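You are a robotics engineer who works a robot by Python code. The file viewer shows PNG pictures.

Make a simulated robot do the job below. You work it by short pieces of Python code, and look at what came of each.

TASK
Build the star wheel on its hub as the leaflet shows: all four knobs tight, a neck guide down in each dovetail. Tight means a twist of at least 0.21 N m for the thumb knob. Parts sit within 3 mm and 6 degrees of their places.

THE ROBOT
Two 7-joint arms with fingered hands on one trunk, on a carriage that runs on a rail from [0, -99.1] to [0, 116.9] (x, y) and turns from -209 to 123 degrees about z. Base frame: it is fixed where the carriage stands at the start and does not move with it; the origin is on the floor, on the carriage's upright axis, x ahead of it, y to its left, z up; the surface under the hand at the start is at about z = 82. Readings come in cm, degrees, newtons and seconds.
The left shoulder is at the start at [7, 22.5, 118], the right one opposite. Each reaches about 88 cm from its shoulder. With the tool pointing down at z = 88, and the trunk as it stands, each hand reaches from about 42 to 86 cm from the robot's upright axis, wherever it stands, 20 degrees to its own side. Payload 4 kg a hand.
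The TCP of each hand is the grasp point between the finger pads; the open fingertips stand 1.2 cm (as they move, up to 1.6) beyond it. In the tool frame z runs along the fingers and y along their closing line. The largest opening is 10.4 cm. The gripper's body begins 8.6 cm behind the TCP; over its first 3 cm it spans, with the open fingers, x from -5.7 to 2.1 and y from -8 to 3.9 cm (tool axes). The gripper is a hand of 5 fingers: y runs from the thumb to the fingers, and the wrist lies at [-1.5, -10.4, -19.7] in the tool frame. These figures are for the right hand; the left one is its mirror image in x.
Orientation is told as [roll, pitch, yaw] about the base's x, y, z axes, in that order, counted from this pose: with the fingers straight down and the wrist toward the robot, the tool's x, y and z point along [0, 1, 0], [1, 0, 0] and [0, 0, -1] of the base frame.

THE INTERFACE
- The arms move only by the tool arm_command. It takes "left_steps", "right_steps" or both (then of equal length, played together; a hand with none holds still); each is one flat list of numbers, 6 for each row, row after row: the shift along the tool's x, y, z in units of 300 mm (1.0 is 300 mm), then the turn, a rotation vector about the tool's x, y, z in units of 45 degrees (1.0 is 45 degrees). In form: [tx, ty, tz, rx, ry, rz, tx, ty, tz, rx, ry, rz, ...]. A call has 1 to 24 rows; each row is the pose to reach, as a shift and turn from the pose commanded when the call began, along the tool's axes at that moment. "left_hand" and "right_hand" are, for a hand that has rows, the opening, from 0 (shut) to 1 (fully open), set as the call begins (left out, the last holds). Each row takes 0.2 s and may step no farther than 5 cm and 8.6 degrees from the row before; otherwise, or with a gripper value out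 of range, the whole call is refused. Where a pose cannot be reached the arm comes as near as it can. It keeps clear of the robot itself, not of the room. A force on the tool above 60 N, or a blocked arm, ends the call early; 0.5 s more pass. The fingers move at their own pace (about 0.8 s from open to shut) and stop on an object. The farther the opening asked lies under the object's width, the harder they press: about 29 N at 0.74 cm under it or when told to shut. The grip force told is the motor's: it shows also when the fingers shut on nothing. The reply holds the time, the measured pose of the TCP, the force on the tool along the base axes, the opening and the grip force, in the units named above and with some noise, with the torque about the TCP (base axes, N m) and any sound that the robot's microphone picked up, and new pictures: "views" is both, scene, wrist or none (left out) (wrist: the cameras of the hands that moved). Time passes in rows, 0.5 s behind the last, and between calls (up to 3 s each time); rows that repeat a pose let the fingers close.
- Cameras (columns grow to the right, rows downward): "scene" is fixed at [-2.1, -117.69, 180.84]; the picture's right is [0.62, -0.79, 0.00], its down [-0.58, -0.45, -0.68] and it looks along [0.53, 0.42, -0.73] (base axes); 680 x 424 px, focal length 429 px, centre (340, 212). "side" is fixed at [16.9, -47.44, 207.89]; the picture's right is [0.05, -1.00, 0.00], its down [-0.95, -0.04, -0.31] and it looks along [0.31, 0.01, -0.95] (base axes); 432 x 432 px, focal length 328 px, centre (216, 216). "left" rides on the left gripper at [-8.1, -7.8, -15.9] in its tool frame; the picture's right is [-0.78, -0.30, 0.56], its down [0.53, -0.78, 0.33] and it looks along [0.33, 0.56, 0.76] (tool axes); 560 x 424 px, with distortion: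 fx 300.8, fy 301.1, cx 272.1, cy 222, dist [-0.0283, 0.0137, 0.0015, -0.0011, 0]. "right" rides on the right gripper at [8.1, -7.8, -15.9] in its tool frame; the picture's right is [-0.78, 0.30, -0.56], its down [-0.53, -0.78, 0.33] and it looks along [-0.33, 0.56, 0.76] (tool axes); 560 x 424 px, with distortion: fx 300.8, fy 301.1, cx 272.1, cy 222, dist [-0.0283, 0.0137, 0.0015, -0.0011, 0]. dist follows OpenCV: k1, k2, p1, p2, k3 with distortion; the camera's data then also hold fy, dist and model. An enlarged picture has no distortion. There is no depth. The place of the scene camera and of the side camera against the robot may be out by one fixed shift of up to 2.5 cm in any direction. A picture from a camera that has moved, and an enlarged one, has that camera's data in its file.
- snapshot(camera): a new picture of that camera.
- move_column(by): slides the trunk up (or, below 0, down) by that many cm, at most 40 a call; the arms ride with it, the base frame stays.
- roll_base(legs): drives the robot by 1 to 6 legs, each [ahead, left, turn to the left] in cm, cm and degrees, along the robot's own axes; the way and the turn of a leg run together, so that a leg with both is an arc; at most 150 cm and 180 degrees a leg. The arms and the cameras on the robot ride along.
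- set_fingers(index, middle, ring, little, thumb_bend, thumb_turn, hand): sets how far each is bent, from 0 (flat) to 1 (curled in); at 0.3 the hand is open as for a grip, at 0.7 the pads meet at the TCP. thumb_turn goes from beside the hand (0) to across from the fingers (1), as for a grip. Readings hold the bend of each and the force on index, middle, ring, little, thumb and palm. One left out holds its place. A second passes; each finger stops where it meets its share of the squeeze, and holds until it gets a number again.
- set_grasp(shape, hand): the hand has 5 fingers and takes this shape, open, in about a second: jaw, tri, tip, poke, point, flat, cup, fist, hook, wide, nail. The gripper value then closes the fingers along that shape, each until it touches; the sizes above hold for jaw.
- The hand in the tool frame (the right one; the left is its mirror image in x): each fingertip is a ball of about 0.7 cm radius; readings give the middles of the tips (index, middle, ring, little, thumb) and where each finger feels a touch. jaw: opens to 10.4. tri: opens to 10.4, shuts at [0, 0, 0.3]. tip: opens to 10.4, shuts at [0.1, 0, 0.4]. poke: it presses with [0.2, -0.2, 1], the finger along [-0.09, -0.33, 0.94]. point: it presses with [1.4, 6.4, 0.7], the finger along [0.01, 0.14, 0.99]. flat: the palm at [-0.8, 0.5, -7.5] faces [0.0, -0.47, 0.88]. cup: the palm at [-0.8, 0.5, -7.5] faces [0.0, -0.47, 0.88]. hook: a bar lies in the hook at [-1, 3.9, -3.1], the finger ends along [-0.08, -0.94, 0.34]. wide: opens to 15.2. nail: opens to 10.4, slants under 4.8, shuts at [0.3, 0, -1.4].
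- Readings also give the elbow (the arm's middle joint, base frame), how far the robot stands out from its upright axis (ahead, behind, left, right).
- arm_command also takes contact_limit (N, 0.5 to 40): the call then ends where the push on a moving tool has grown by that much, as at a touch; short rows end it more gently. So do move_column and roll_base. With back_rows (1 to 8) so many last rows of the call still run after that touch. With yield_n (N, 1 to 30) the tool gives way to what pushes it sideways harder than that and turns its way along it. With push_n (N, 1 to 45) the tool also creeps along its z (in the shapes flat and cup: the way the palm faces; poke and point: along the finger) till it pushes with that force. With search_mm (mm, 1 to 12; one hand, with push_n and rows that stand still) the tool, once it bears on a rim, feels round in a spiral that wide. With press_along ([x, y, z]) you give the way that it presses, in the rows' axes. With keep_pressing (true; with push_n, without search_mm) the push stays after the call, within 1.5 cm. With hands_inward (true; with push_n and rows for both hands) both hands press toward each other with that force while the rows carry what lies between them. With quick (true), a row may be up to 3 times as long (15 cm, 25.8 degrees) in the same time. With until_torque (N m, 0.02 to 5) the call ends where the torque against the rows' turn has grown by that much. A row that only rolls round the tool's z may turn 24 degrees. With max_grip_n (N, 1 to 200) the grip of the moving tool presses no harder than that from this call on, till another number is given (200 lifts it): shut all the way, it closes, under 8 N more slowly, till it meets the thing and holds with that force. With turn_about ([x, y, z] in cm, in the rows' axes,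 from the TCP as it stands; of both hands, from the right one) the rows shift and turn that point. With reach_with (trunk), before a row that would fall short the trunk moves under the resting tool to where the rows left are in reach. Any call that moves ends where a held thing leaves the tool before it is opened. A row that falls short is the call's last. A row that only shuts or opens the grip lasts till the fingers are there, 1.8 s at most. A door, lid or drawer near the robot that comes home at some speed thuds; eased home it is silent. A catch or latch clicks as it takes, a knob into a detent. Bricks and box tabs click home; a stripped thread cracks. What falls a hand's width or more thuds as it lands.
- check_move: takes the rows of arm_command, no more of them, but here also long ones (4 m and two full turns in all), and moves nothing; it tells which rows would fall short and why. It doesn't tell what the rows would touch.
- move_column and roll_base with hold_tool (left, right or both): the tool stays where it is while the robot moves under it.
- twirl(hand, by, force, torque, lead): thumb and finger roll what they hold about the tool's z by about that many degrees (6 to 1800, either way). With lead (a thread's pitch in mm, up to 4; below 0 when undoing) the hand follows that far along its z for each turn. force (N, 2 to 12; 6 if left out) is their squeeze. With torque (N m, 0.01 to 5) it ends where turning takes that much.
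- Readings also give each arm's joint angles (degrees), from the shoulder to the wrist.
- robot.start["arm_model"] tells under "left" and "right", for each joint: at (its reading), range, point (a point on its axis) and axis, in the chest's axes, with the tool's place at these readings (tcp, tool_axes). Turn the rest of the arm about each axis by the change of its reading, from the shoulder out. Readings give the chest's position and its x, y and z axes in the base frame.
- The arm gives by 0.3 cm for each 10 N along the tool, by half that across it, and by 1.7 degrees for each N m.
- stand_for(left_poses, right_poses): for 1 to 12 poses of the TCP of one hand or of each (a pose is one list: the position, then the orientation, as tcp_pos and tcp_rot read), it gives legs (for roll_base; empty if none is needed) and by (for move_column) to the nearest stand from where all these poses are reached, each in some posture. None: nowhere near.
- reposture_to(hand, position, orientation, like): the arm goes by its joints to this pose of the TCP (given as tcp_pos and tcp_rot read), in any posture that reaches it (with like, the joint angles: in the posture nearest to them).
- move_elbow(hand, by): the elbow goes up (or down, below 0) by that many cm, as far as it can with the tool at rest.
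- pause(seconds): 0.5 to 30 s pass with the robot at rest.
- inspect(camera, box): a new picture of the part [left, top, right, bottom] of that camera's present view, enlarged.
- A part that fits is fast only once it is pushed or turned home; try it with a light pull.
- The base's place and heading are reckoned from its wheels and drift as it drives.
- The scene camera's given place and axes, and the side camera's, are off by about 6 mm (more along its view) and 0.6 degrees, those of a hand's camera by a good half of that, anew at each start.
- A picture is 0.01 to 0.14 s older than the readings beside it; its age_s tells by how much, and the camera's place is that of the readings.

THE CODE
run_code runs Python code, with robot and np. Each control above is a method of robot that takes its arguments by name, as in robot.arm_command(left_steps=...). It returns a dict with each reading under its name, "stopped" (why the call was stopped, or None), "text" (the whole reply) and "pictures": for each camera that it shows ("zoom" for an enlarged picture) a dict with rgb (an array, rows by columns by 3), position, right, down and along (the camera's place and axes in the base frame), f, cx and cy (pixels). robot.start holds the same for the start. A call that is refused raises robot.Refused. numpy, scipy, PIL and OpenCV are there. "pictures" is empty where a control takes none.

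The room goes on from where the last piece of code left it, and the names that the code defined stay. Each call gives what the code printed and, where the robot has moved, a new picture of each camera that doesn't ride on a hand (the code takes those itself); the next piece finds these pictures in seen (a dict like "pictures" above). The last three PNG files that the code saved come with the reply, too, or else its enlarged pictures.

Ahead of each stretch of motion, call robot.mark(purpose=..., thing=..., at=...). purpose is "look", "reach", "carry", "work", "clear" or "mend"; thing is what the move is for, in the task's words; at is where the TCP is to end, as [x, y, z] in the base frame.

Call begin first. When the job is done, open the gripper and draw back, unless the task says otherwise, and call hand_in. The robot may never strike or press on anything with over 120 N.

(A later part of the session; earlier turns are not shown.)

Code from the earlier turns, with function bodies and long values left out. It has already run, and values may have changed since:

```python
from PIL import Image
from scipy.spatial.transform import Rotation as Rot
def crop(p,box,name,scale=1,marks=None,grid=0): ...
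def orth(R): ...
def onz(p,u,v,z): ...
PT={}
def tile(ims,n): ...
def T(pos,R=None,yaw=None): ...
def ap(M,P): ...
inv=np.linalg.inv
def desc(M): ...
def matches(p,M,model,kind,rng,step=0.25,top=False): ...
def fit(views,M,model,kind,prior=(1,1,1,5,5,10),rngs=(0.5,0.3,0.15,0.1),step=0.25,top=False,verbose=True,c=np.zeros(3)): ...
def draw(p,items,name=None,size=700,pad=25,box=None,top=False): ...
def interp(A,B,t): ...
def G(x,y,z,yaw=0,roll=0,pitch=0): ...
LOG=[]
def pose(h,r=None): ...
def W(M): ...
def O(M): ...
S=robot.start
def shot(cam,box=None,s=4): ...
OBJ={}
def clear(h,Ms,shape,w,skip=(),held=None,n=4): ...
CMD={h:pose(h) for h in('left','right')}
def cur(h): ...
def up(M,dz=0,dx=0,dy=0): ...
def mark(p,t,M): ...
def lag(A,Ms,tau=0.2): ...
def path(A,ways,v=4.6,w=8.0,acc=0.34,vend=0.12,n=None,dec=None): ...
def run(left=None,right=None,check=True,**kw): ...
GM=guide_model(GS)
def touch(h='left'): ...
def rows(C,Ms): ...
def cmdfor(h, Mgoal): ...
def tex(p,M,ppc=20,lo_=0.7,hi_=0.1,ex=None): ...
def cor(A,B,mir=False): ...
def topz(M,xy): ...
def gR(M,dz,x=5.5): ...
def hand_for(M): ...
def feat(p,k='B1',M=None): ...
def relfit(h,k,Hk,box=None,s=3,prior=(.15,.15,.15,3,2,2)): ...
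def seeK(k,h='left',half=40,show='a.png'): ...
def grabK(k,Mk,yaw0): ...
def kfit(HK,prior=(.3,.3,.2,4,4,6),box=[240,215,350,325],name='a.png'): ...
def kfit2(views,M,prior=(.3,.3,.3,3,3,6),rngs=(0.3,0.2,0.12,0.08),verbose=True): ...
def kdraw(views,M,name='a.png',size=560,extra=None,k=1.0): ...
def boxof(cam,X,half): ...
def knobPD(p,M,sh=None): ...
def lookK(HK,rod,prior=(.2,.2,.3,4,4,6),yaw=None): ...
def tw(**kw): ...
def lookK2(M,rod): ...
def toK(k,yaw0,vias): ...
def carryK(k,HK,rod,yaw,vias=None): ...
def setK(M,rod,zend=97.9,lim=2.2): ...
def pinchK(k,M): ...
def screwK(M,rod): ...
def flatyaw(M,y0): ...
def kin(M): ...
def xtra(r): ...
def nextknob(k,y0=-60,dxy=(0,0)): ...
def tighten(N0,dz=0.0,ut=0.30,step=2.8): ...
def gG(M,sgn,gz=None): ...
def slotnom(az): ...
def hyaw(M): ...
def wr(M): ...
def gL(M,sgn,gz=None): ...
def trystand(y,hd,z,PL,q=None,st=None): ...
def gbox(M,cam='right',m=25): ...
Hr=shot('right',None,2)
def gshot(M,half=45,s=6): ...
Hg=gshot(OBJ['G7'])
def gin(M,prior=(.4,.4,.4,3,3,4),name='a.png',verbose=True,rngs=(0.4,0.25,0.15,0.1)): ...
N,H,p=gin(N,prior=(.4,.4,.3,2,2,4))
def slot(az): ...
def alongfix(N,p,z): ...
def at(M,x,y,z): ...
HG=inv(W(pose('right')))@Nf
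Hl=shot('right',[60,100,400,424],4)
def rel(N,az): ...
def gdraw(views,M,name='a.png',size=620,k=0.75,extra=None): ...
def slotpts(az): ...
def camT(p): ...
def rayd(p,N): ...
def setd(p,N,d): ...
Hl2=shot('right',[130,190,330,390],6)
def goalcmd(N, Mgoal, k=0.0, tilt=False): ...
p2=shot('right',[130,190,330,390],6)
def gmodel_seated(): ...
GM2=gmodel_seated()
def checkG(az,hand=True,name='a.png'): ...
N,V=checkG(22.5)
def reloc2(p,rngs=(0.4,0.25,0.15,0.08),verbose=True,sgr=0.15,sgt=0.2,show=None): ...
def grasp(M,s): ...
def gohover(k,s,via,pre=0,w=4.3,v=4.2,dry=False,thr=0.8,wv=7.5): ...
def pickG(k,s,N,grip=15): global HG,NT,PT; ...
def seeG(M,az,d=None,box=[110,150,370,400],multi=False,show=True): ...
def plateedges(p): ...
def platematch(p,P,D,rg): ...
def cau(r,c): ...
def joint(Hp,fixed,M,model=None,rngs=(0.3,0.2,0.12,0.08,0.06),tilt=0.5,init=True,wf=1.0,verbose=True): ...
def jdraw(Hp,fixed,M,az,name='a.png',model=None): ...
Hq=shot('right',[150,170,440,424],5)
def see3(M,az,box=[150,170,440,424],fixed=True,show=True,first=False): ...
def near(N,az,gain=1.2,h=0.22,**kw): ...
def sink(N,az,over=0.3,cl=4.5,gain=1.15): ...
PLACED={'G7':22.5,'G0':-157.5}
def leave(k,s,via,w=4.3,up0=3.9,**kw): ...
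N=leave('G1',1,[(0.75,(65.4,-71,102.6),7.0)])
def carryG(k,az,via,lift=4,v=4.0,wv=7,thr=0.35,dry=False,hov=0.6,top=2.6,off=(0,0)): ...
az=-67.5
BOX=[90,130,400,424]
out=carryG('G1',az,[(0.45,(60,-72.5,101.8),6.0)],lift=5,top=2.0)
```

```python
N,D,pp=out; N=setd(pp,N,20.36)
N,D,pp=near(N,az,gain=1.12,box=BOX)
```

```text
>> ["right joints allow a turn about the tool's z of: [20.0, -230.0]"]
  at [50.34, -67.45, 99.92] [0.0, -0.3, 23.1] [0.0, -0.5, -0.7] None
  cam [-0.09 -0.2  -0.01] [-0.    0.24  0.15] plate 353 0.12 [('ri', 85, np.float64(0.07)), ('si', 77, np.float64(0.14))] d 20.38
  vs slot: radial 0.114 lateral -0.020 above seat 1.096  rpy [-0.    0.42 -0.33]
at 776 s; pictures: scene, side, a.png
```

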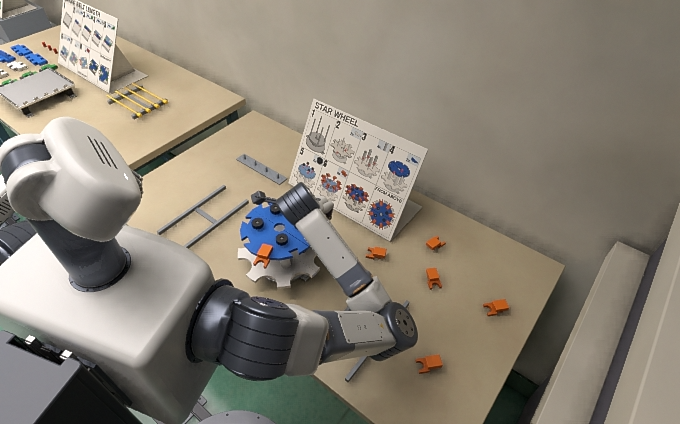

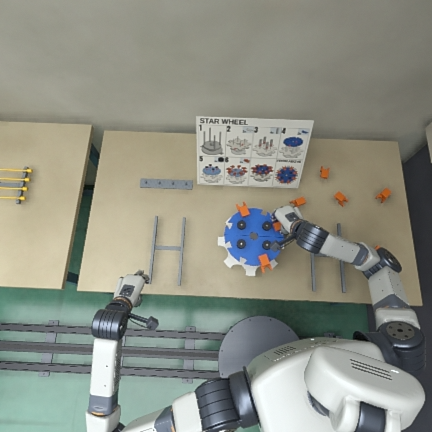

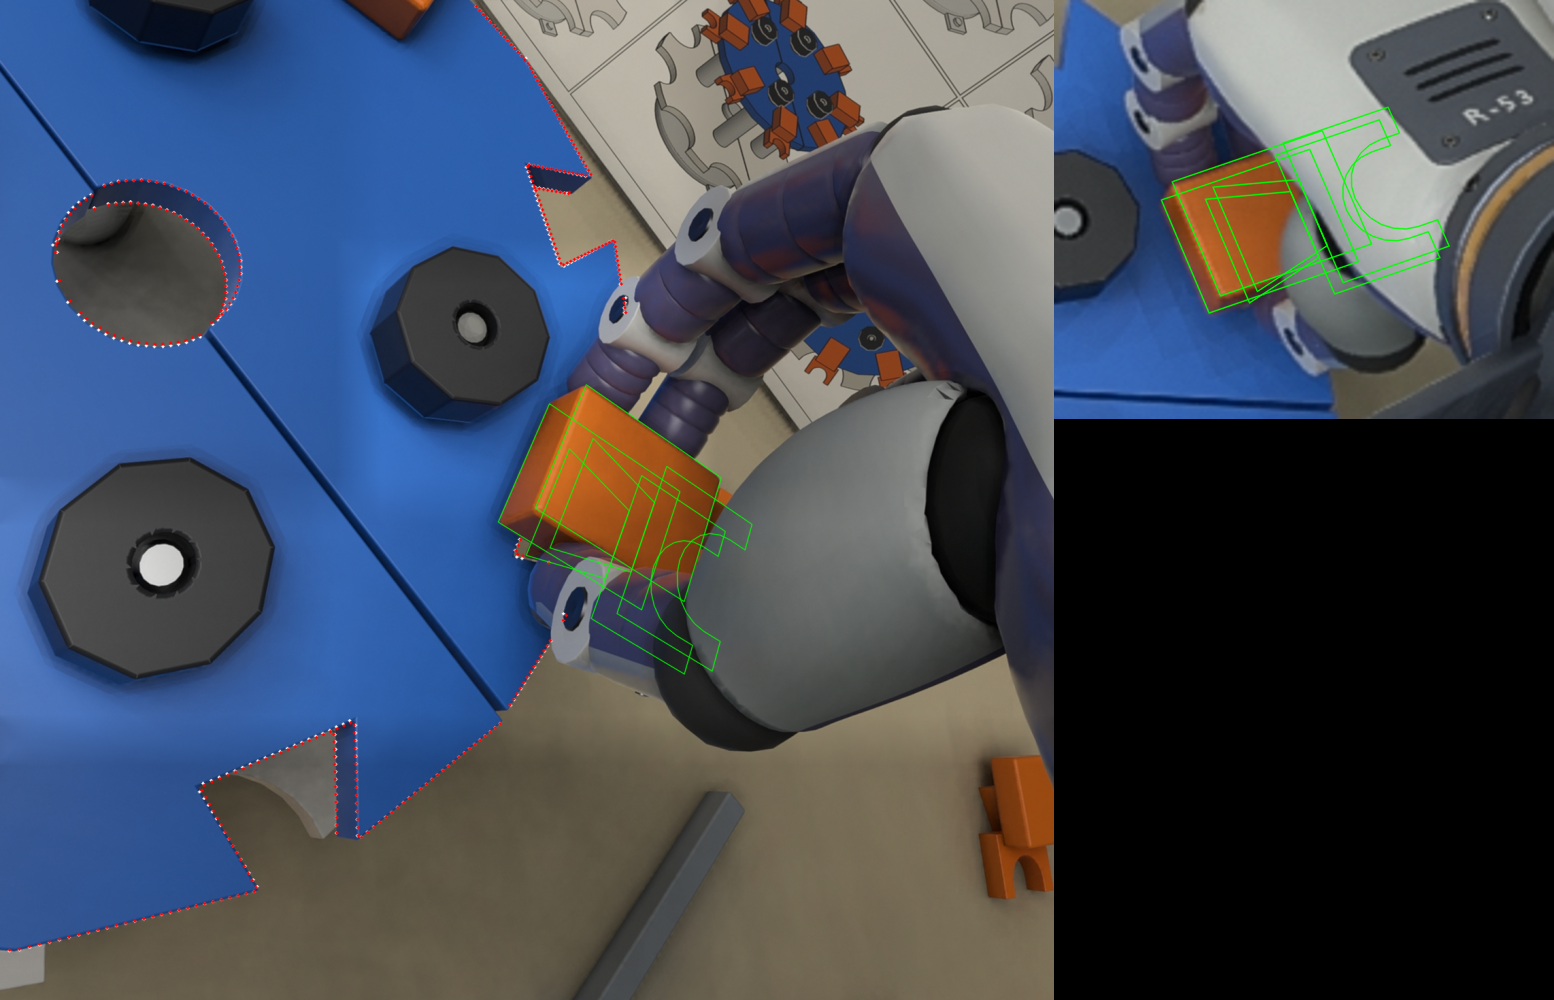

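```python
def sink(N,az,over=0.3,cl=4.5,gain=1.1):
    a=cur('right'); D=inv(slot(az))@N; h=D[2,3]; z0=S['right_tcp_pos'][2]
    g=goalcmd(N,up(slot(az),h)); g[:2,3]=a[:2,3]+(g[:2,3]-a[:2,3])*gain
    gap=h-0.911; zs=[0.02]+[z for z in np.arange(0.12,gap+0.2,0.12)]; z=zs[-1]
    while z<h+over-0.03: z=min(z+(0.2 if z<h-0.25 else 0.12),h+over); zs.append(z)
    Ms=[up(g,-z) for z in zs]+[up(g,-zs[-1])]
    mark('carry','neck guide',up(g,-h))
    r=run(right=Ms,contact_limit=cl,check=False); touch('right'); print('  rows',len(Ms),'went down %.2f of %.2f'%(z0-S['right_tcp_pos'][2],h))
    Hp=shot('right',BOX,5); F=[shot(cam,boxof(cam,ap(slot(az),[1,0,1]),hf),6) for cam,hf in(('scene',30),('side',24))]
    M=up(slot(az),max(0,h-(z0-S['right_tcp_pos'][2]))); F=[p for p in F if len(matches(p,M,GM2,'orange',6,0.1)[0])>25]
    N=joint(Hp,F,M,model=GM2,tilt=1.5); D=rel(N,az); jdraw(Hp,F,N,az,model=GM2); return N,D,Hp
N,D,pp=sink(N,az)
```

```text
right t 778.4 stop None pos [50.32, -67.51, 98.67] [-0.1, -0.5, 23.6] F [1.2, 1.1, 3.8] Tq [-0.03, -0.04, -0.01] w 2.05 g 14.5
   bend [0.63, 0.63, 1.0, 1.0, 0.63, 1.0] ff [0.1, 0.1, 0.0, 0.0, 0.0, 0.0] q [36.4, 30.3, -41.9, 125.9, 24.1, -100.3, 47.7] elb [36.73, -99.91, 101.54]
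   tips [[0.88, 1.68, 0.41], [-0.9, 1.73, 0.42], [-2.45, -0.41, -6.54], [-3.65, -0.54, -7.06], [-0.01, -1.53, 0.19]]
   off target [ 0.01 -0.11  0.16] 0.34
   >> ["right joints allow a turn about the tool's z of: [20.0, -230.0]"]
   []
  rows 12 went down 1.25 of 1.10
  cam [-0.04 -0.3   0.03] [-0.02  0.2   0.11] plate 347 0.13 [('ri', 78, np.float64(0.05)), ('si', 59, np.float64(0.17))] d 20.43
  vs slot: radial 0.023 lateral 0.070 above seat -0.071  rpy [-1.79  0.89  0.86]
at 779 s; pictures: scene, side, a.png
```

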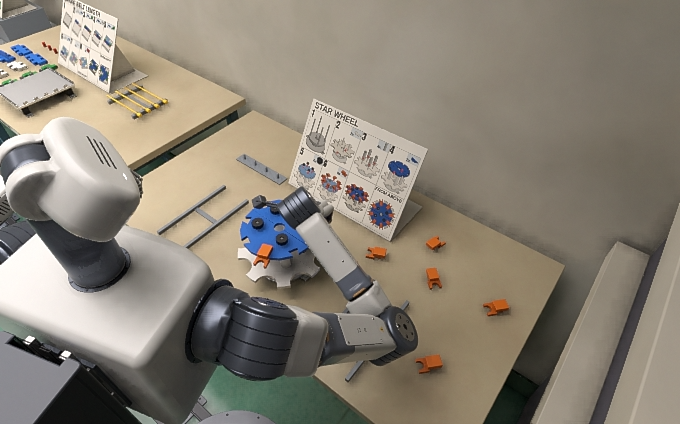

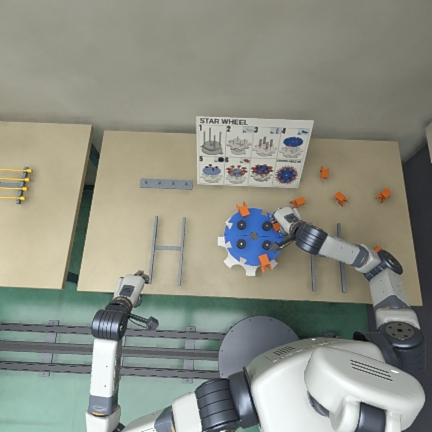

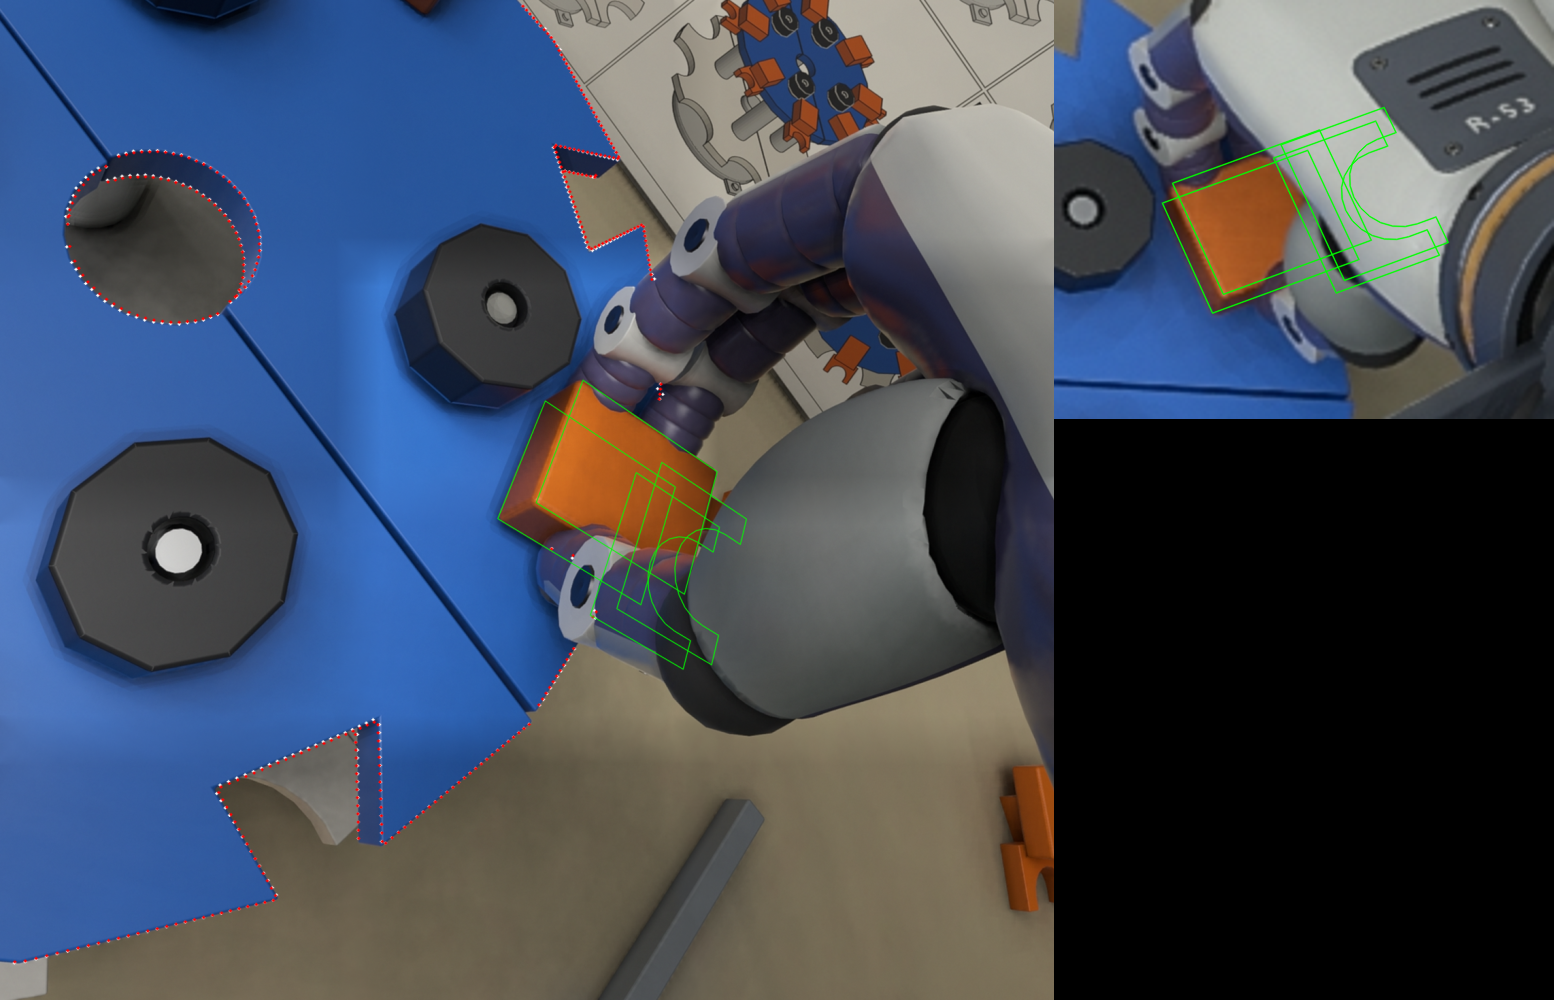

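```python
OBJ['G1']=slot(az); PLACED['G1']=az
N=leave('G5',-1,[(0.45,(58,-86,101.5),10.0)],up0=3.6)
```

```text
20 [(1.07, 'G1', 0, [0.7, 2.8, 0.4]), (1.29, 'K2', 0, [0.7, 2.8, 0.4]), (2.39, 'G5', 36, [-1.0, 2.8, 0.4]), (3.52, 'S1', 0, [0.7, 2.8, 0.4]), (4.34, 'table', 36, [0.7, 2.8, 0.4]), (2.39, 'G5', 31, [-1.0, 2.8, 0.4])]
right t 783.5 stop None pos [71.68, -114.58, 87.38] [0.1, -0.2, 48.0] F [0.3, 0.3, 0.0] Tq [0.03, 0.04, -0.02] w 4.21 g 0.0
   bend [0.54, 0.53, 0.95, 0.96, 0.53, 1.0] ff [0.1, 0.1, 0.0, 0.0, 0.0, 0.1] q [39.2, 54.2, -11.6, 36.7, 83.5, -72.3, -72.3] elb [35.53, -112.39, 110.51]
   tips [[0.89, 2.79, 0.39], [-0.76, 2.79, 0.43], [-2.49, -0.75, -5.54], [-3.68, -0.76, -6.15], [-0.02, -2.92, 0.27]]
   off target [ 0.2  -0.05 -0.13] 0.23
   >> ["right joints allow a turn about the tool's z of: [160.0, -10.0]"]
[  71.13 -114.72   82.13   -0.07   -0.01  138.1 ] [('ri', 174, 0.05)]
  vs map [-0.01 -0.25 -0.05]
at 783 s; pictures: scene, side, a.png
```

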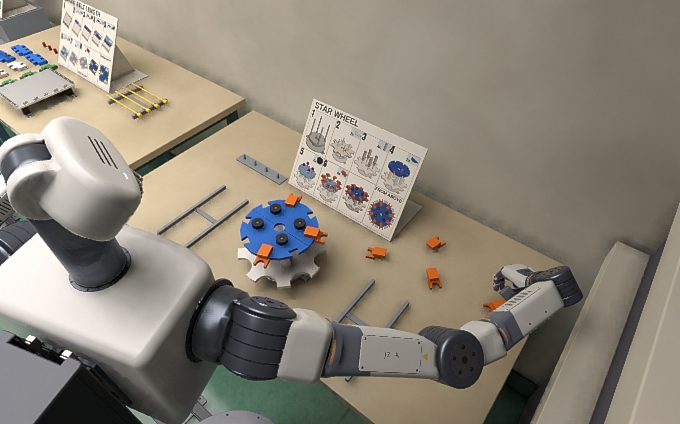

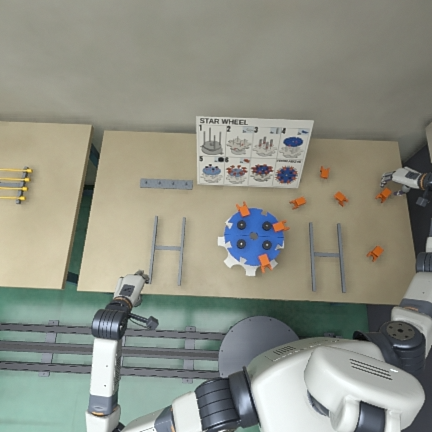

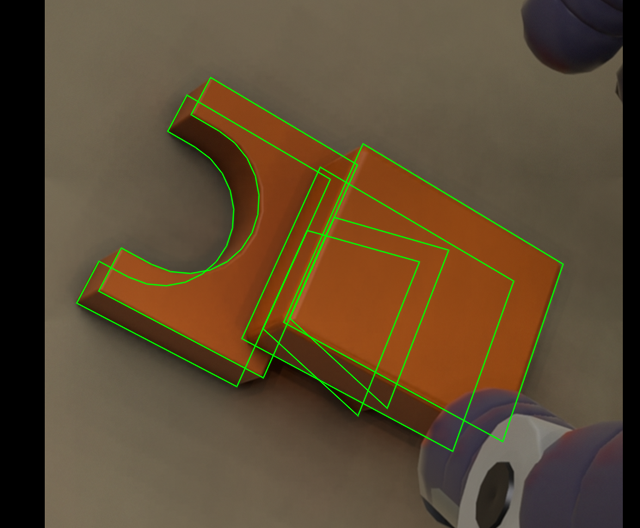

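```python
N3=pickG('G5',-1,up(N,-0.16))
```

```text
>> ["right joints allow a turn about the tool's z of: [160.0, 0.0]"]
  at [71.42, -114.75, 84.06] [0.0, -0.1, 48.0] [0.3, 0.1, 0.3] None
[  70.9  -114.83   82.2    -0.07   -0.07  138.21] [('ri', 172, 0.05)]
  in tool [ 0.29 -0.24  1.86]
  err [ 0.04 -0.24 -0.16]
right t 787.0 stop None pos [71.43, -114.76, 84.06] [0.0, -0.4, 47.8] F [0.0, 0.8, -0.7] Tq [0.02, 0.02, 0.01] w 2.27 g 15.0
   bend [0.61, 0.62, 1.0, 1.0, 0.61, 1.0] ff [6.6, 7.8, 0.1, 0.0, 14.2, 0.1] q [40.8, 51.6, -11.7, 29.6, 82.9, -70.2, -77.9] elb [36.48, -111.17, 110.32]
   tips [[0.82, 1.76, 0.35], [-0.76, 1.79, 0.39], [-2.58, -0.54, -6.45], [-3.59, -0.67, -6.97], [-0.05, -1.9, 0.34]]
   off target [ 0.04 -0.   -0.05] 0.48
   >> ["right joints allow a turn about the tool's z of: [160.0, 0.0]"]
   ['right_touch: [[0.83, 1.41, 0.37], [-0.84, 1.26, 0.38], -, -, [0.01, -1.38, 0.32]]']
[  70.87 -114.82   82.26    0.72   -0.43  137.2 ] [('ri', 166, 0.08)]
  in tool [ 0.33 -0.26  1.8 ]
  free d 19.65  table d 19.79
at 787 s; pictures: scene, side, a.png
```

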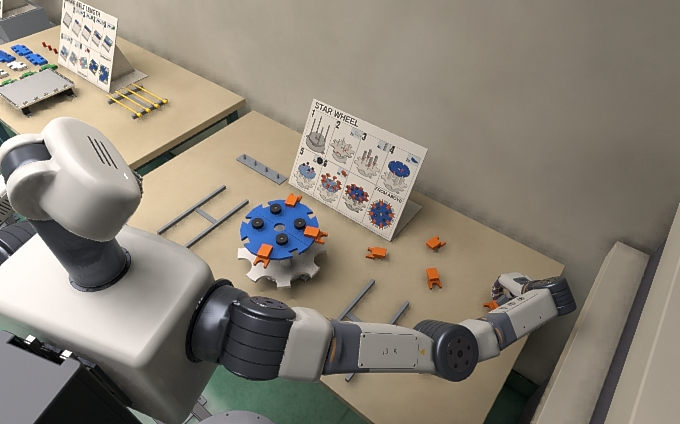

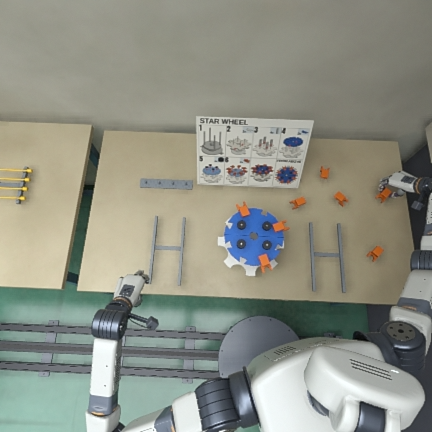

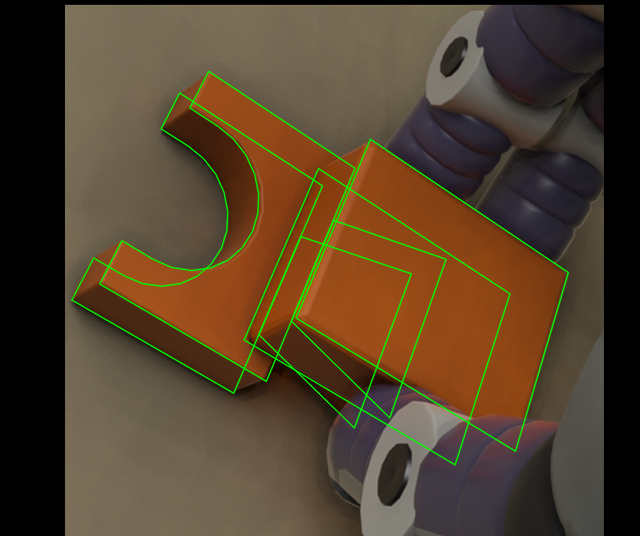

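```python
def rawcam(p): return T(p['position'],orth(np.c_[p['right'],p['down'],p['along']]))
Ls=[inv(pose('right',q['S']))@rawcam(q) for q in (p,pp,Hq,Hl,Hl2,PT,Hg,Hr,p2,V[0]) if q['cam']=='right']
print(np.array([L[:3,3] for L in Ls]).round(2))
MOUNT=T([8.1,-7.8,-15.9],Rot.from_matrix([L[:3,:3] for L in Ls]).mean().as_matrix())
def toolof(p): return W(rawcam(p)@inv(MOUNT))
def setHG(N,p):
    global HG
    Tl=toolof(p); HG=inv(Tl)@T(N[:3,3],yaw=desc(N)[5]); print('  HG',HG[:3,3].round(2))
setHG(NT,PT)
az=157.5; BOX=[150,150,450,424]
out=carryG('G5',az,[(0.5,(57,-86,103.2),12.0)],lift=3,top=2.7,v=4.4)
```

```text
[[  7.91  -7.77 -15.84]
 [  8.05  -7.83 -15.84]
 [  8.12  -8.05 -15.8 ]
 [  8.1   -7.66 -15.89]
 [  8.1   -7.66 -15.89]
 [  8.06  -8.   -16.1 ]
 [  8.13  -7.92 -15.95]
 [  8.13  -7.92 -15.95]
 [  7.99  -7.66 -16.  ]
 [  8.3   -7.85 -15.91]]
  HG [ 0.36 -0.03  1.98]
23 [(0.63, 'B1', 43, [0.2, 1.1, 2.0]), (0.8, 'K4', 43, [-1.0, 2.2, 0.4]), (1.5, 'K1', 29, [-0.2, -0.0, 2.0]), (1.72, 'rodNR', 28, [-0.2, -0.0, 2.0]), (1.99, 'G0', 30, [1.6, -1.3, 2.0])]
right t 789.6 stop stopped in row 11 (right hand): the held thing left the tool; the commanded pose is now the measured one pos [59.5, -91.1, 99.92] [0.1, 0.2, 56.3] F [0.4, -0.9, -0.3] Tq [0.02, 0.01, -0.06] w 0.31 g 0.2
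   bend [0.66, 0.7, 0.95, 0.96, 0.69, 1.0] ff [0.1, 0.0, 0.1, 0.0, 0.1, 0.1] q [18.3, 64.2, -9.3, 106.4, 80.2, -71.4, -18.8] elb [29.45, -117.91, 111.59]
   tips [[0.87, 1.05, 0.43], [-0.93, 0.79, 0.39], [-2.45, -0.73, -5.58], [-3.6, -0.84, -6.2], [0.01, -0.9, 0.29]]
   off target [ 20.57 -35.59  -0.2 ] 11.1
   >> ["right joints allow a turn about the tool's z of: [170.0, -160.0]", 'heard: thud', 'stopped in row 11 (right hand): the held thing left the tool; the commanded pose is now the measured one']
   []
[ 59.13 -91.08  97.99   0.44  -0.12 136.01] [('sc', 0, None), ('si', 12, 0.04)]
numpy/_core/fromnumeric.py:3860: RuntimeWarning: Mean of empty slice.
  return _methods._mean(a, axis=axis, dtype=dtype,
numpy/_core/_methods.py:144: RuntimeWarning: invalid value encountered in scalar divide
  ret = ret.dtype.type(ret / rcount)
  cam [0. 0. 0.] [0. 0. 0.] plate 0 nan [] d 19.67
  vs slot: radial -32.935 lateral 24.533 above seat 1.206  rpy [  0.44  -0.26 -11.1 ]
at 790 s; pictures: scene, side, a.png
```

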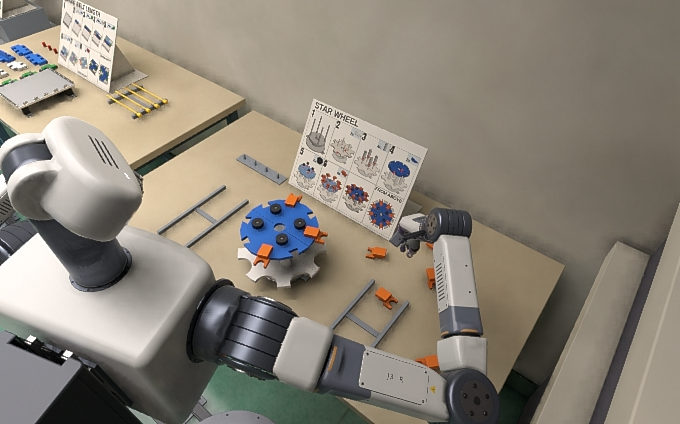

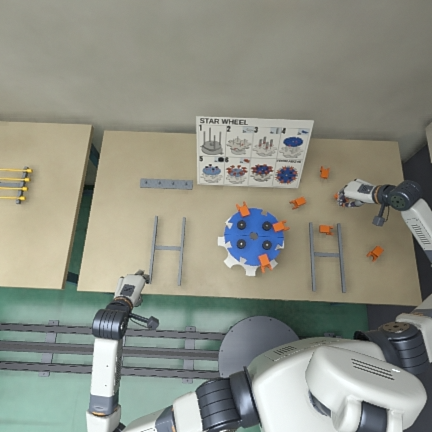

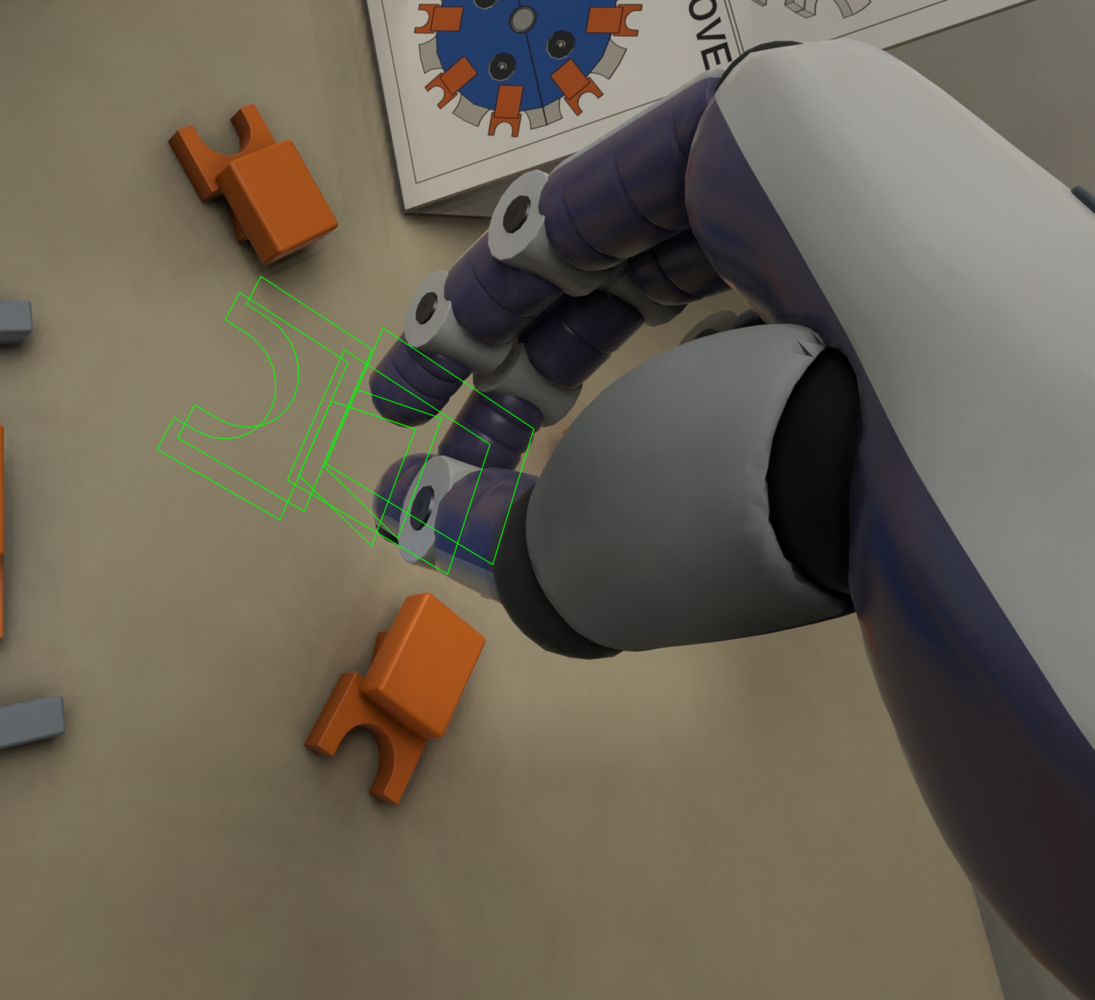

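```python
print(S['chest position'],[ (l['time'],l['chest position'][2]) for l in LOG[-8:]])
Cc=shot('scene',[350,265,420,335],6); Ss=shot('side',[300,205,350,255],6); Hr=shot('right',[60,180,260,380],5)
Image.fromarray(tile([crop(Cc,[0,0,420,420],None,1.4),crop(Ss,[0,0,300,300],None,1.96),crop(Hr,[0,0,1000,1000],None,0.588)],3)).save('a.png')
print(onz(Cc,(383-350)*6,(293-265)*6,84.4),onz(Ss,(323-300)*6,(229-205)*6,84.4))
```

```text
[-0.02, -71.97, 125.11] [(772.0, 125.01), (775.0, 125.01), (775.8, 125.01), (778.4, 125.02), (783.5, 124.96), (784.8, 124.96), (787.0, 124.96), (789.6, 125.11)]
[ 54.773 -88.181  84.4  ] [ 54.552 -87.655  84.4  ]
at 790 s; pictures: a.png
```

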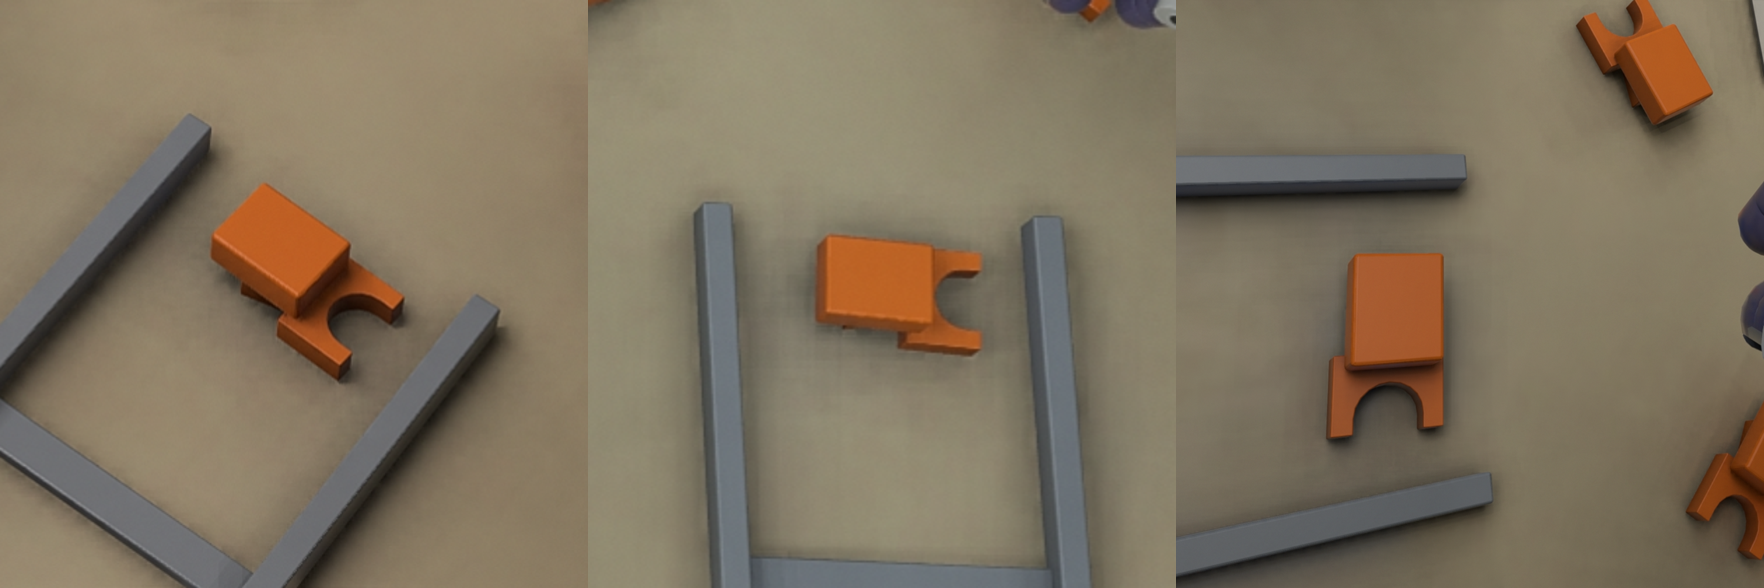

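```python
M=T([54.6,-88.0,82.14],yaw=-92)
M=fit([Cc,Ss],M,GM,'orange',prior=(1,1,.05,.3,.3,8),rngs=(0.8,0.5,0.3,0.15,0.1),step=0.1); OBJ['G5']=T(M[:3,3],yaw=desc(M)[5])
for k in('G2','G3','G4','G6'):
    try:
        V_=[shot('scene',boxof('scene',OBJ[k][:3,3],24),6),shot('side',boxof('side',OBJ[k][:3,3],18),6)]
        print(k,desc(OBJ[k])); fit(V_,OBJ[k],GM,'orange',prior=(.5,.5,.05,.3,.3,4),rngs=(0.3,0.15,0.1),step=0.1)
    except Exception as e: print(k,e)
for s in(1,-1): g=gG(OBJ['G5'],s); print(s,round(hyaw(g)),clear('right',[g,up(g,3)],'tri',4.3,skip=('G5','table'),n=2))
def seq(PL):
    Ms=[]; prev=cur('right')
    for k,s,az in PL:
        g=grasp(OBJ[k],s); t=grasp(slot(az),s)
        Ms+=[interp(prev,up(g,6),0.5),g,at(interp(g,t,0.5),*(g[:2,3]+t[:2,3])/2,102),up(t,3.5),t]; prev=up(t,4)
    return Ms
def chk2(PL):
    Ms=seq(PL); t=robot.check_move(right_steps=rows(CMD['right'],[O(M) for M in Ms]))['text']; print(PL,'\n   ',t[:700])
for PL in([('G5',1,-112.5)],[('G5',1,67.5)],[('G5',-1,-112.5)],[('G2',-1,67.5)],[('G4',1,-112.5)],[('G4',1,157.5)],[('G4',-1,157.5)],[('G3',1,67.5)],[('G3',2,-22.5)],[('G6',-1,157.5)],[('G2',-1,112.5)],[('G4',1,-22.5)]):
    try: chk2(PL)
    except Exception as e: print(PL,e)
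```

```text
[ 54.71 -88.41  82.22   0.34  -0.03 -93.71] [('sc', 204, 0.12), ('si', 215, 0.17)]
G2 [ 66.04 -79.35  82.14  -0.58  -0.31 113.8 ]
[ 66.04 -79.36  82.15  -0.62  -0.02 113.71] [('sc', 232, 0.12), ('si', 226, 0.18)]
G3 [ 78.83 -89.97  82.16   0.     0.   -14.24]
[ 78.79 -89.97  82.22  -0.04   0.46 -14.18] [('sc', 34, 0.13), ('si', 227, 0.18)]
G4 [  68.84  -95.46   82.15    0.      0.   -133.29]
[  68.84  -95.46   82.14    0.22   -0.23 -133.55] [('sc', 120, 0.12), ('si', 140, 0.19)]
G6 [  46.66 -108.38   82.17    0.      0.    136.94]
[  46.64 -108.38   82.19    0.21    0.14  136.77] [('sc', 91, 0.03), ('si', 230, 0.09)]
1 -4 [(3.24, 'rails', 0, [0.7, 2.8, 0.4]), (6.55, 'G1', 0, [8.8, -8.6, -17.3])]
-1 176 [(2.53, 'rails', 0, [-1.0, 2.8, 0.4]), (9.69, 'G2', 0, [0.1, -2.9, -0.4])]
[('G5', 1, -112.5)] 
    every row is in reach
right fingertips at the last pose, as now bent (base frame): [[44.7, -66.7, 98.2], [43.7, -68.2, 98.2], [41.9, -69.2, 104.1], [41.4, -70.1, 104.8], [42.9, -66.9, 98.3]]
[('G5', 1, 67.5)] 
    every row is in reach
right fingertips at the last pose, as now bent (base frame): [[49.5, -51.1, 98.1], [50.5, -49.6, 98.1], [52.2, -48.5, 104.0], [52.7, -47.5, 104.7], [51.3, -50.9, 98.2]]
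[('G5', -1, -112.5)] 
    every row is in reach
right fingertips at the last pose, as now bent (base frame): [[42.4, -67.6, 98.2], [43.5, -66.1, 98.2], [45.2, -65.1, 104.1], [45.7, -64.1, 104.8], [44.2, -67.4, 98.3]]
[('G2', -1, 67.5)] 
    every row is in reach
right fingertips at the last pose, as now bent (base frame): [[51.8, -50.1, 98.1], [50.7, -51.6, 98.1], [49.0, -52.6, 104.0], [48.5, -53.6, 104.7], [50.0, -50.3, 98.2]]
[('G4', 1, -112.5)] 
    every row is in reach
right fingertips at the last pose, as now bent (base frame): [[44.7, -66.7, 98.2], [43.7, -68.2, 98.2], [41.9, -69.2, 104.1], [41.4, -70.1, 104.8], [42.9, -66.9, 98.3]]
[('G4', 1, 157.5)] 
    right hand would fall short: row 4, 5 (row 4: joint 3, 7 at its end (1 is at the shoulder); short by 9.9 cm and 14.0 degrees; another posture of the arm reaches the last pose; with reach_with the robot looks for a place from which the rows are in reach)
right fingertips at the last pose, as now bent (base frame): [[39.3, -56.6, 98.1], [37.8, -55.5, 98.1], [36.8, -53.7, 104.0], [35.8, -53.2, 104.7], [39.1, -54.7, 98.2]]
[('G4', -1, 157.5)] 
    right hand would fall short: row 2 (row 2: the arm is stretched; short by 2.3 cm and 7.0 degrees; another posture of the arm reaches the last pose; with reach_with the robot looks for a place from which the rows are in reach)
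right fingertips at the last pose, as now bent (base frame): [[38.4, -54.2, 98.1], [39.9, -55.3, 98.1], [40.9, -57.0, 104.0], [41.8, -57.5, 104.7], [38.6, -56.0, 98.2]]
[('G3', 1, 67.5)] 
    right hand would fall short: row 2 (row 2: the arm is stretched; short by 2.1 cm and 1.0 degrees; another posture of the arm reaches the last pose; with reach_with the robot looks for a place from which the rows are in reach)
right fingertips at the last pose, as now bent (base frame): [[49.5, -51.1, 98.1], [50.5, -49.6, 98.1], [52.2, -48.5, 104.0], [52.7, -47.5, 104.7], [51.3, -50.9, 98.2]]
[('G3', 2, -22.5)] 
    every row is in reach
right fingertips at the last pose, as now bent (base frame): [[56.8, -62.0, 98.2], [55.8, -63.5, 98.2], [54.0, -64.4, 104.1], [53.5, -65.4, 104.8], [55.0, -62.2, 98.3]]
[('G6', -1, 157.5)] 
    every row is in reach
right fingertips at the last pose, as now bent (base frame): [[38.4, -54.2, 98.1], [39.9, -55.3, 98.1], [40.9, -57.0, 104.0], [41.8, -57.5, 104.7], [38.6, -56.0, 98.2]]
[('G2', -1, 112.5)] 
    every row is in reach
right fingertips at the last pose, as now bent (base frame): [[44.3, -49.4, 98.1], [44.6, -51.3, 98.1], [44.0, -53.2, 104.0], [44.3, -54.2, 104.7], [43.1, -50.9, 98.2]]
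[('G4', 1, -22.5)] 
    every row is in reach
right fingertips at the last pose, as now bent (base frame): [[54.9, -61.2, 98.2], [56.4, -62.2, 98.2], [57.4, -63.9, 104.1], [58.4, -64.4, 104.8], [55.1, -63.0, 98.3]]
at 790 s; pictures: scene, side, 1930_zoom.png, 1932_zoom.png, 1934_zoom.png
```

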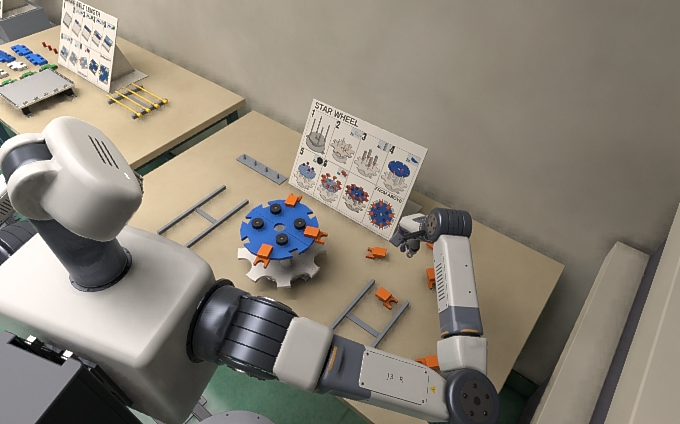

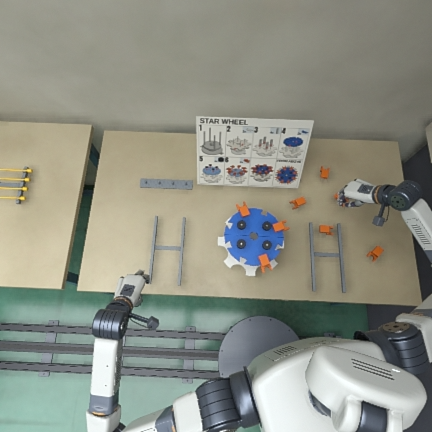

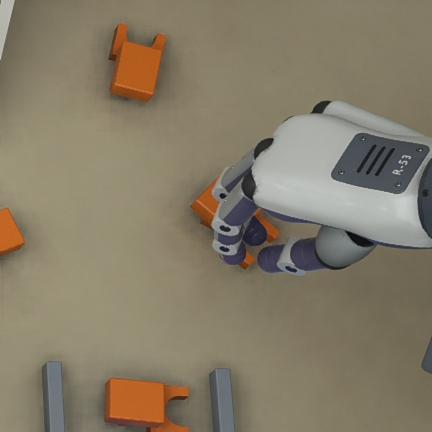

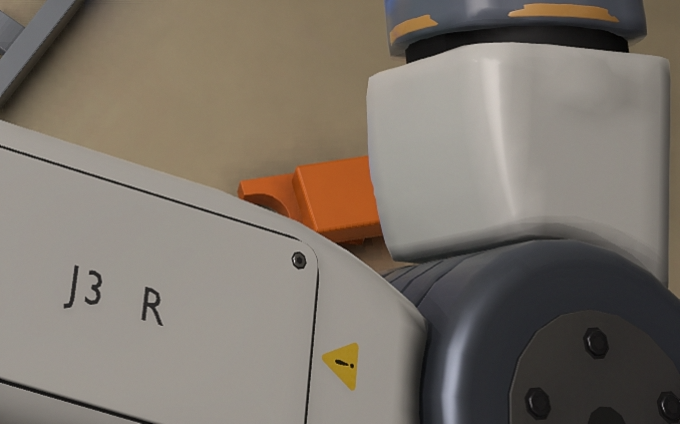

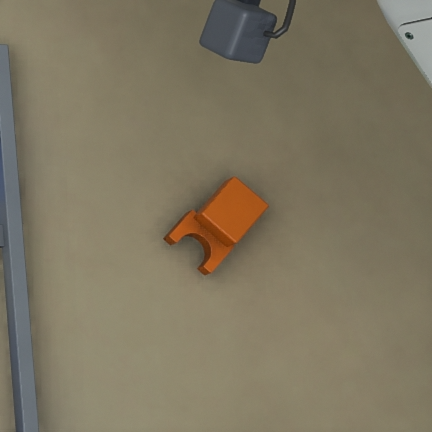

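```python
OBJ['G5']=T([54.71,-88.41,82.15],yaw=-93.7)
a=cur('right'); hov=up(gG(OBJ['G5'],1),3.3)
Ms=path(a,[(at(interp(a,hov,0.75),55.2,-88.5,92.5),3.0),hov],v=3.0,w=7.5,acc=0.3,dec=0.2)+[hov]
print(len(Ms),clear('right',lag(a,Ms),'tri',4.3,n=4))
mark('mend','neck guide',hov); r=run(right=Ms,rw=4.2/10.4)
p=gshot(OBJ['G5'],half=56); N=fit([p],OBJ['G5'],GM,'orange',prior=(.5,.5,.4,.1,.1,4),rngs=(0.7,0.4,0.25,0.15,0.1),step=0.1)
print('  vs map',(N[:3,3]-OBJ['G5'][:3,3]).round(2),'tool by picture',toolof(p)[:3,3].round(2),'by reading',W(pose('right'))[:3,3].round(2)); draw(p,[(N,GM)],'a.png',size=640,pad=90);
```

```text
13 [(2.39, 'G5', 29, [0.7, 2.8, 0.4]), (4.31, 'table', 29, [0.7, 2.8, 0.4]), (4.68, 'rails', 29, [0.7, 2.8, 0.4]), (9.63, 'G2', 28, [0.7, 2.8, 0.4])]
right t 792.7 stop None pos [54.91, -88.07, 87.47] [0.0, -0.2, -3.5] F [-0.1, 0.0, -0.6] Tq [0.0, -0.01, 0.01] w 3.94 g 0.1
   bend [0.53, 0.54, 0.95, 0.96, 0.54, 1.0] ff [0.0, 0.0, 0.1, 0.0, 0.0, 0.0] q [2.5, 45.9, -16.4, 121.9, 15.6, -81.6, 54.5] elb [23.87, -113.09, 101.08]
   tips [[0.94, 2.79, 0.47], [-0.91, 2.83, 0.37], [-2.52, -0.66, -5.49], [-3.6, -0.84, -6.2], [0.02, -2.87, 0.32]]
   off target [0.07 0.   0.  ] 0.24
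   >> ["right joints allow a turn about the tool's z of: [80.0, -230.0]"]
[ 54.73 -88.74  81.98   0.05  -0.26 -93.94] [('ri', 117, 0.02)]
  vs map [ 0.02 -0.33 -0.17] tool by picture [ 54.81 -88.14  87.46] by reading [ 54.79 -88.16  87.47]
at 793 s; pictures: scene, side, a.png
```

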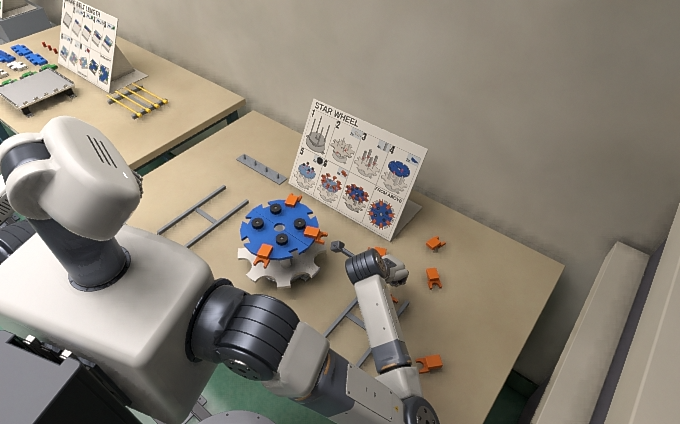

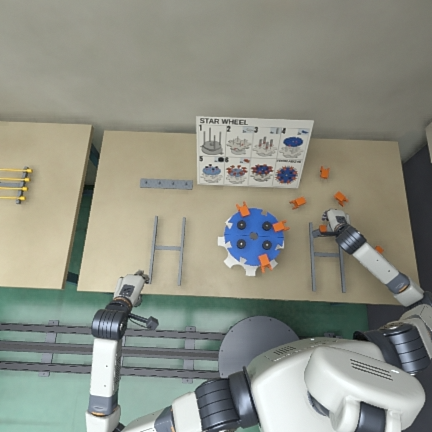

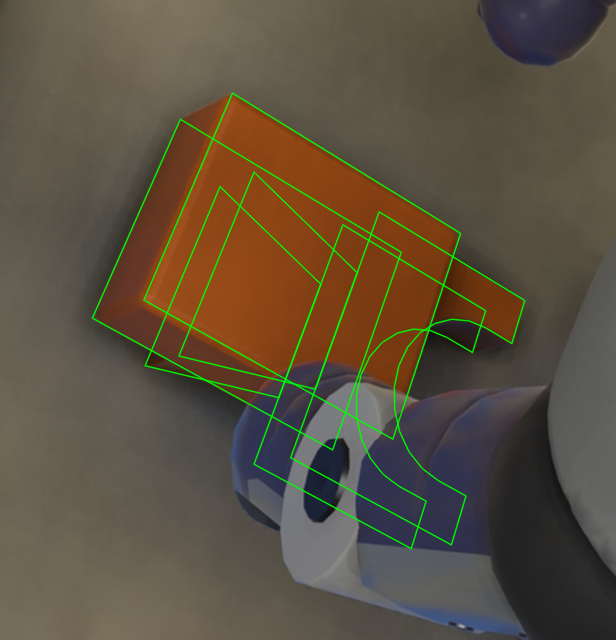

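```python
def gin(M,prior=(.4,.4,.4,3,3,4),name='a.png',verbose=True,rngs=(0.5,0.3,0.2,0.12,0.1)):
    p=gshot(M,half=56); N=fit([p],M,GM,'orange',prior=prior,rngs=rngs,step=0.1,verbose=verbose)
    H=inv(toolof(p))@N
    if name: draw(p,[(N,GM)],name,size=640,pad=90)
    print('  in tool',H[:3,3].round(2)); return N,H,p
def pickG(k,s,N,grip=22,purpose='reach'):
    global HG,PT,NT
    N=T(N[:3,3],yaw=desc(N)[5]); dz=82.1-N[2,3]; N=up(N,0.5*dz)
    a=cur('right'); g=cmdfor('right',grasp(N,s)); mark(purpose,'neck guide',g)
    r=run(right=path(a,[g],v=1.6,acc=0.4,dec=0.2)+[g],quiet=True); print('  at',S['right_tcp_pos'],S['right_tcp_rot'],S['right_contact_force'],r['stopped'])
    N2,H,p=gin(N,prior=(.4,.4,.3,.1,.1,4),name=None); want=inv(grasp(np.eye(4),s))[:3,3]; e=H[:3,3]-want; print('  err',e.round(2))
    if r['stopped'] or abs(e[0])>0.45 or abs(e[1])>0.45 or not -0.3<e[2]<0.35: print('NOT CLOSING'); return None
    a=cur('right'); r=run(right=[a]*6,rw=0.0,max_grip_n=grip,check=False); touch('right')
    N3,H,PT=gin(N2,prior=(.4,.4,.3,.3,.3,4)); NT=N3; print('  free d %.2f'%rayd(PT,N3),' table d %.2f'%rayd(PT,alongfix(N3,PT,82.14)))
    setHG(N3,PT); return N3
N3=pickG('G5',1,N,purpose='mend')
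```

```text
>> ["right joints allow a turn about the tool's z of: [90.0, -230.0]"]
  at [54.95, -88.35, 83.98] [0.0, -0.2, -3.9] [0.3, 0.0, 0.8] None
[ 54.76 -88.8   81.98  -0.01  -0.01 -93.91] [('ri', 98, 0.03)]
  in tool [-0.3  -0.    2.06]
  err [-0.05 -0.    0.04]
right t 795.8 stop None pos [54.96, -88.37, 83.99] [0.0, -0.2, -3.9] F [-0.5, 0.1, 0.1] Tq [-0.02, -0.01, 0.0] w 1.93 g 22.0
   bend [0.61, 0.61, 1.0, 1.0, 0.62, 1.0] ff [11.9, 10.0, 0.0, 0.0, 21.8, 0.0] q [-0.1, 44.4, -17.5, 118.1, 12.2, -76.4, 55.1] elb [22.77, -112.63, 100.35]
   tips [[0.88, 1.74, 0.55], [-0.82, 1.88, 0.4], [-2.46, -0.55, -6.24], [-3.61, -0.65, -6.82], [0.02, -1.91, 0.24]]
   off target [ 0.09  0.02 -0.04] 0.13
   >> ["right joints allow a turn about the tool's z of: [90.0, -230.0]"]
   ['right_touch: [[0.95, 1.44, 0.43], [-0.79, 1.46, 0.46], -, -, [0.03, -1.41, 0.32]]']
[ 54.91 -88.85  82.    -0.53   0.28 -92.06] [('ri', 88, 0.03)]
  in tool [-0.32  0.15  2.05]
  free d 20.30  table d 20.13
  HG [-0.32  0.15  2.05]
at 796 s; pictures: scene, side, a.png
```

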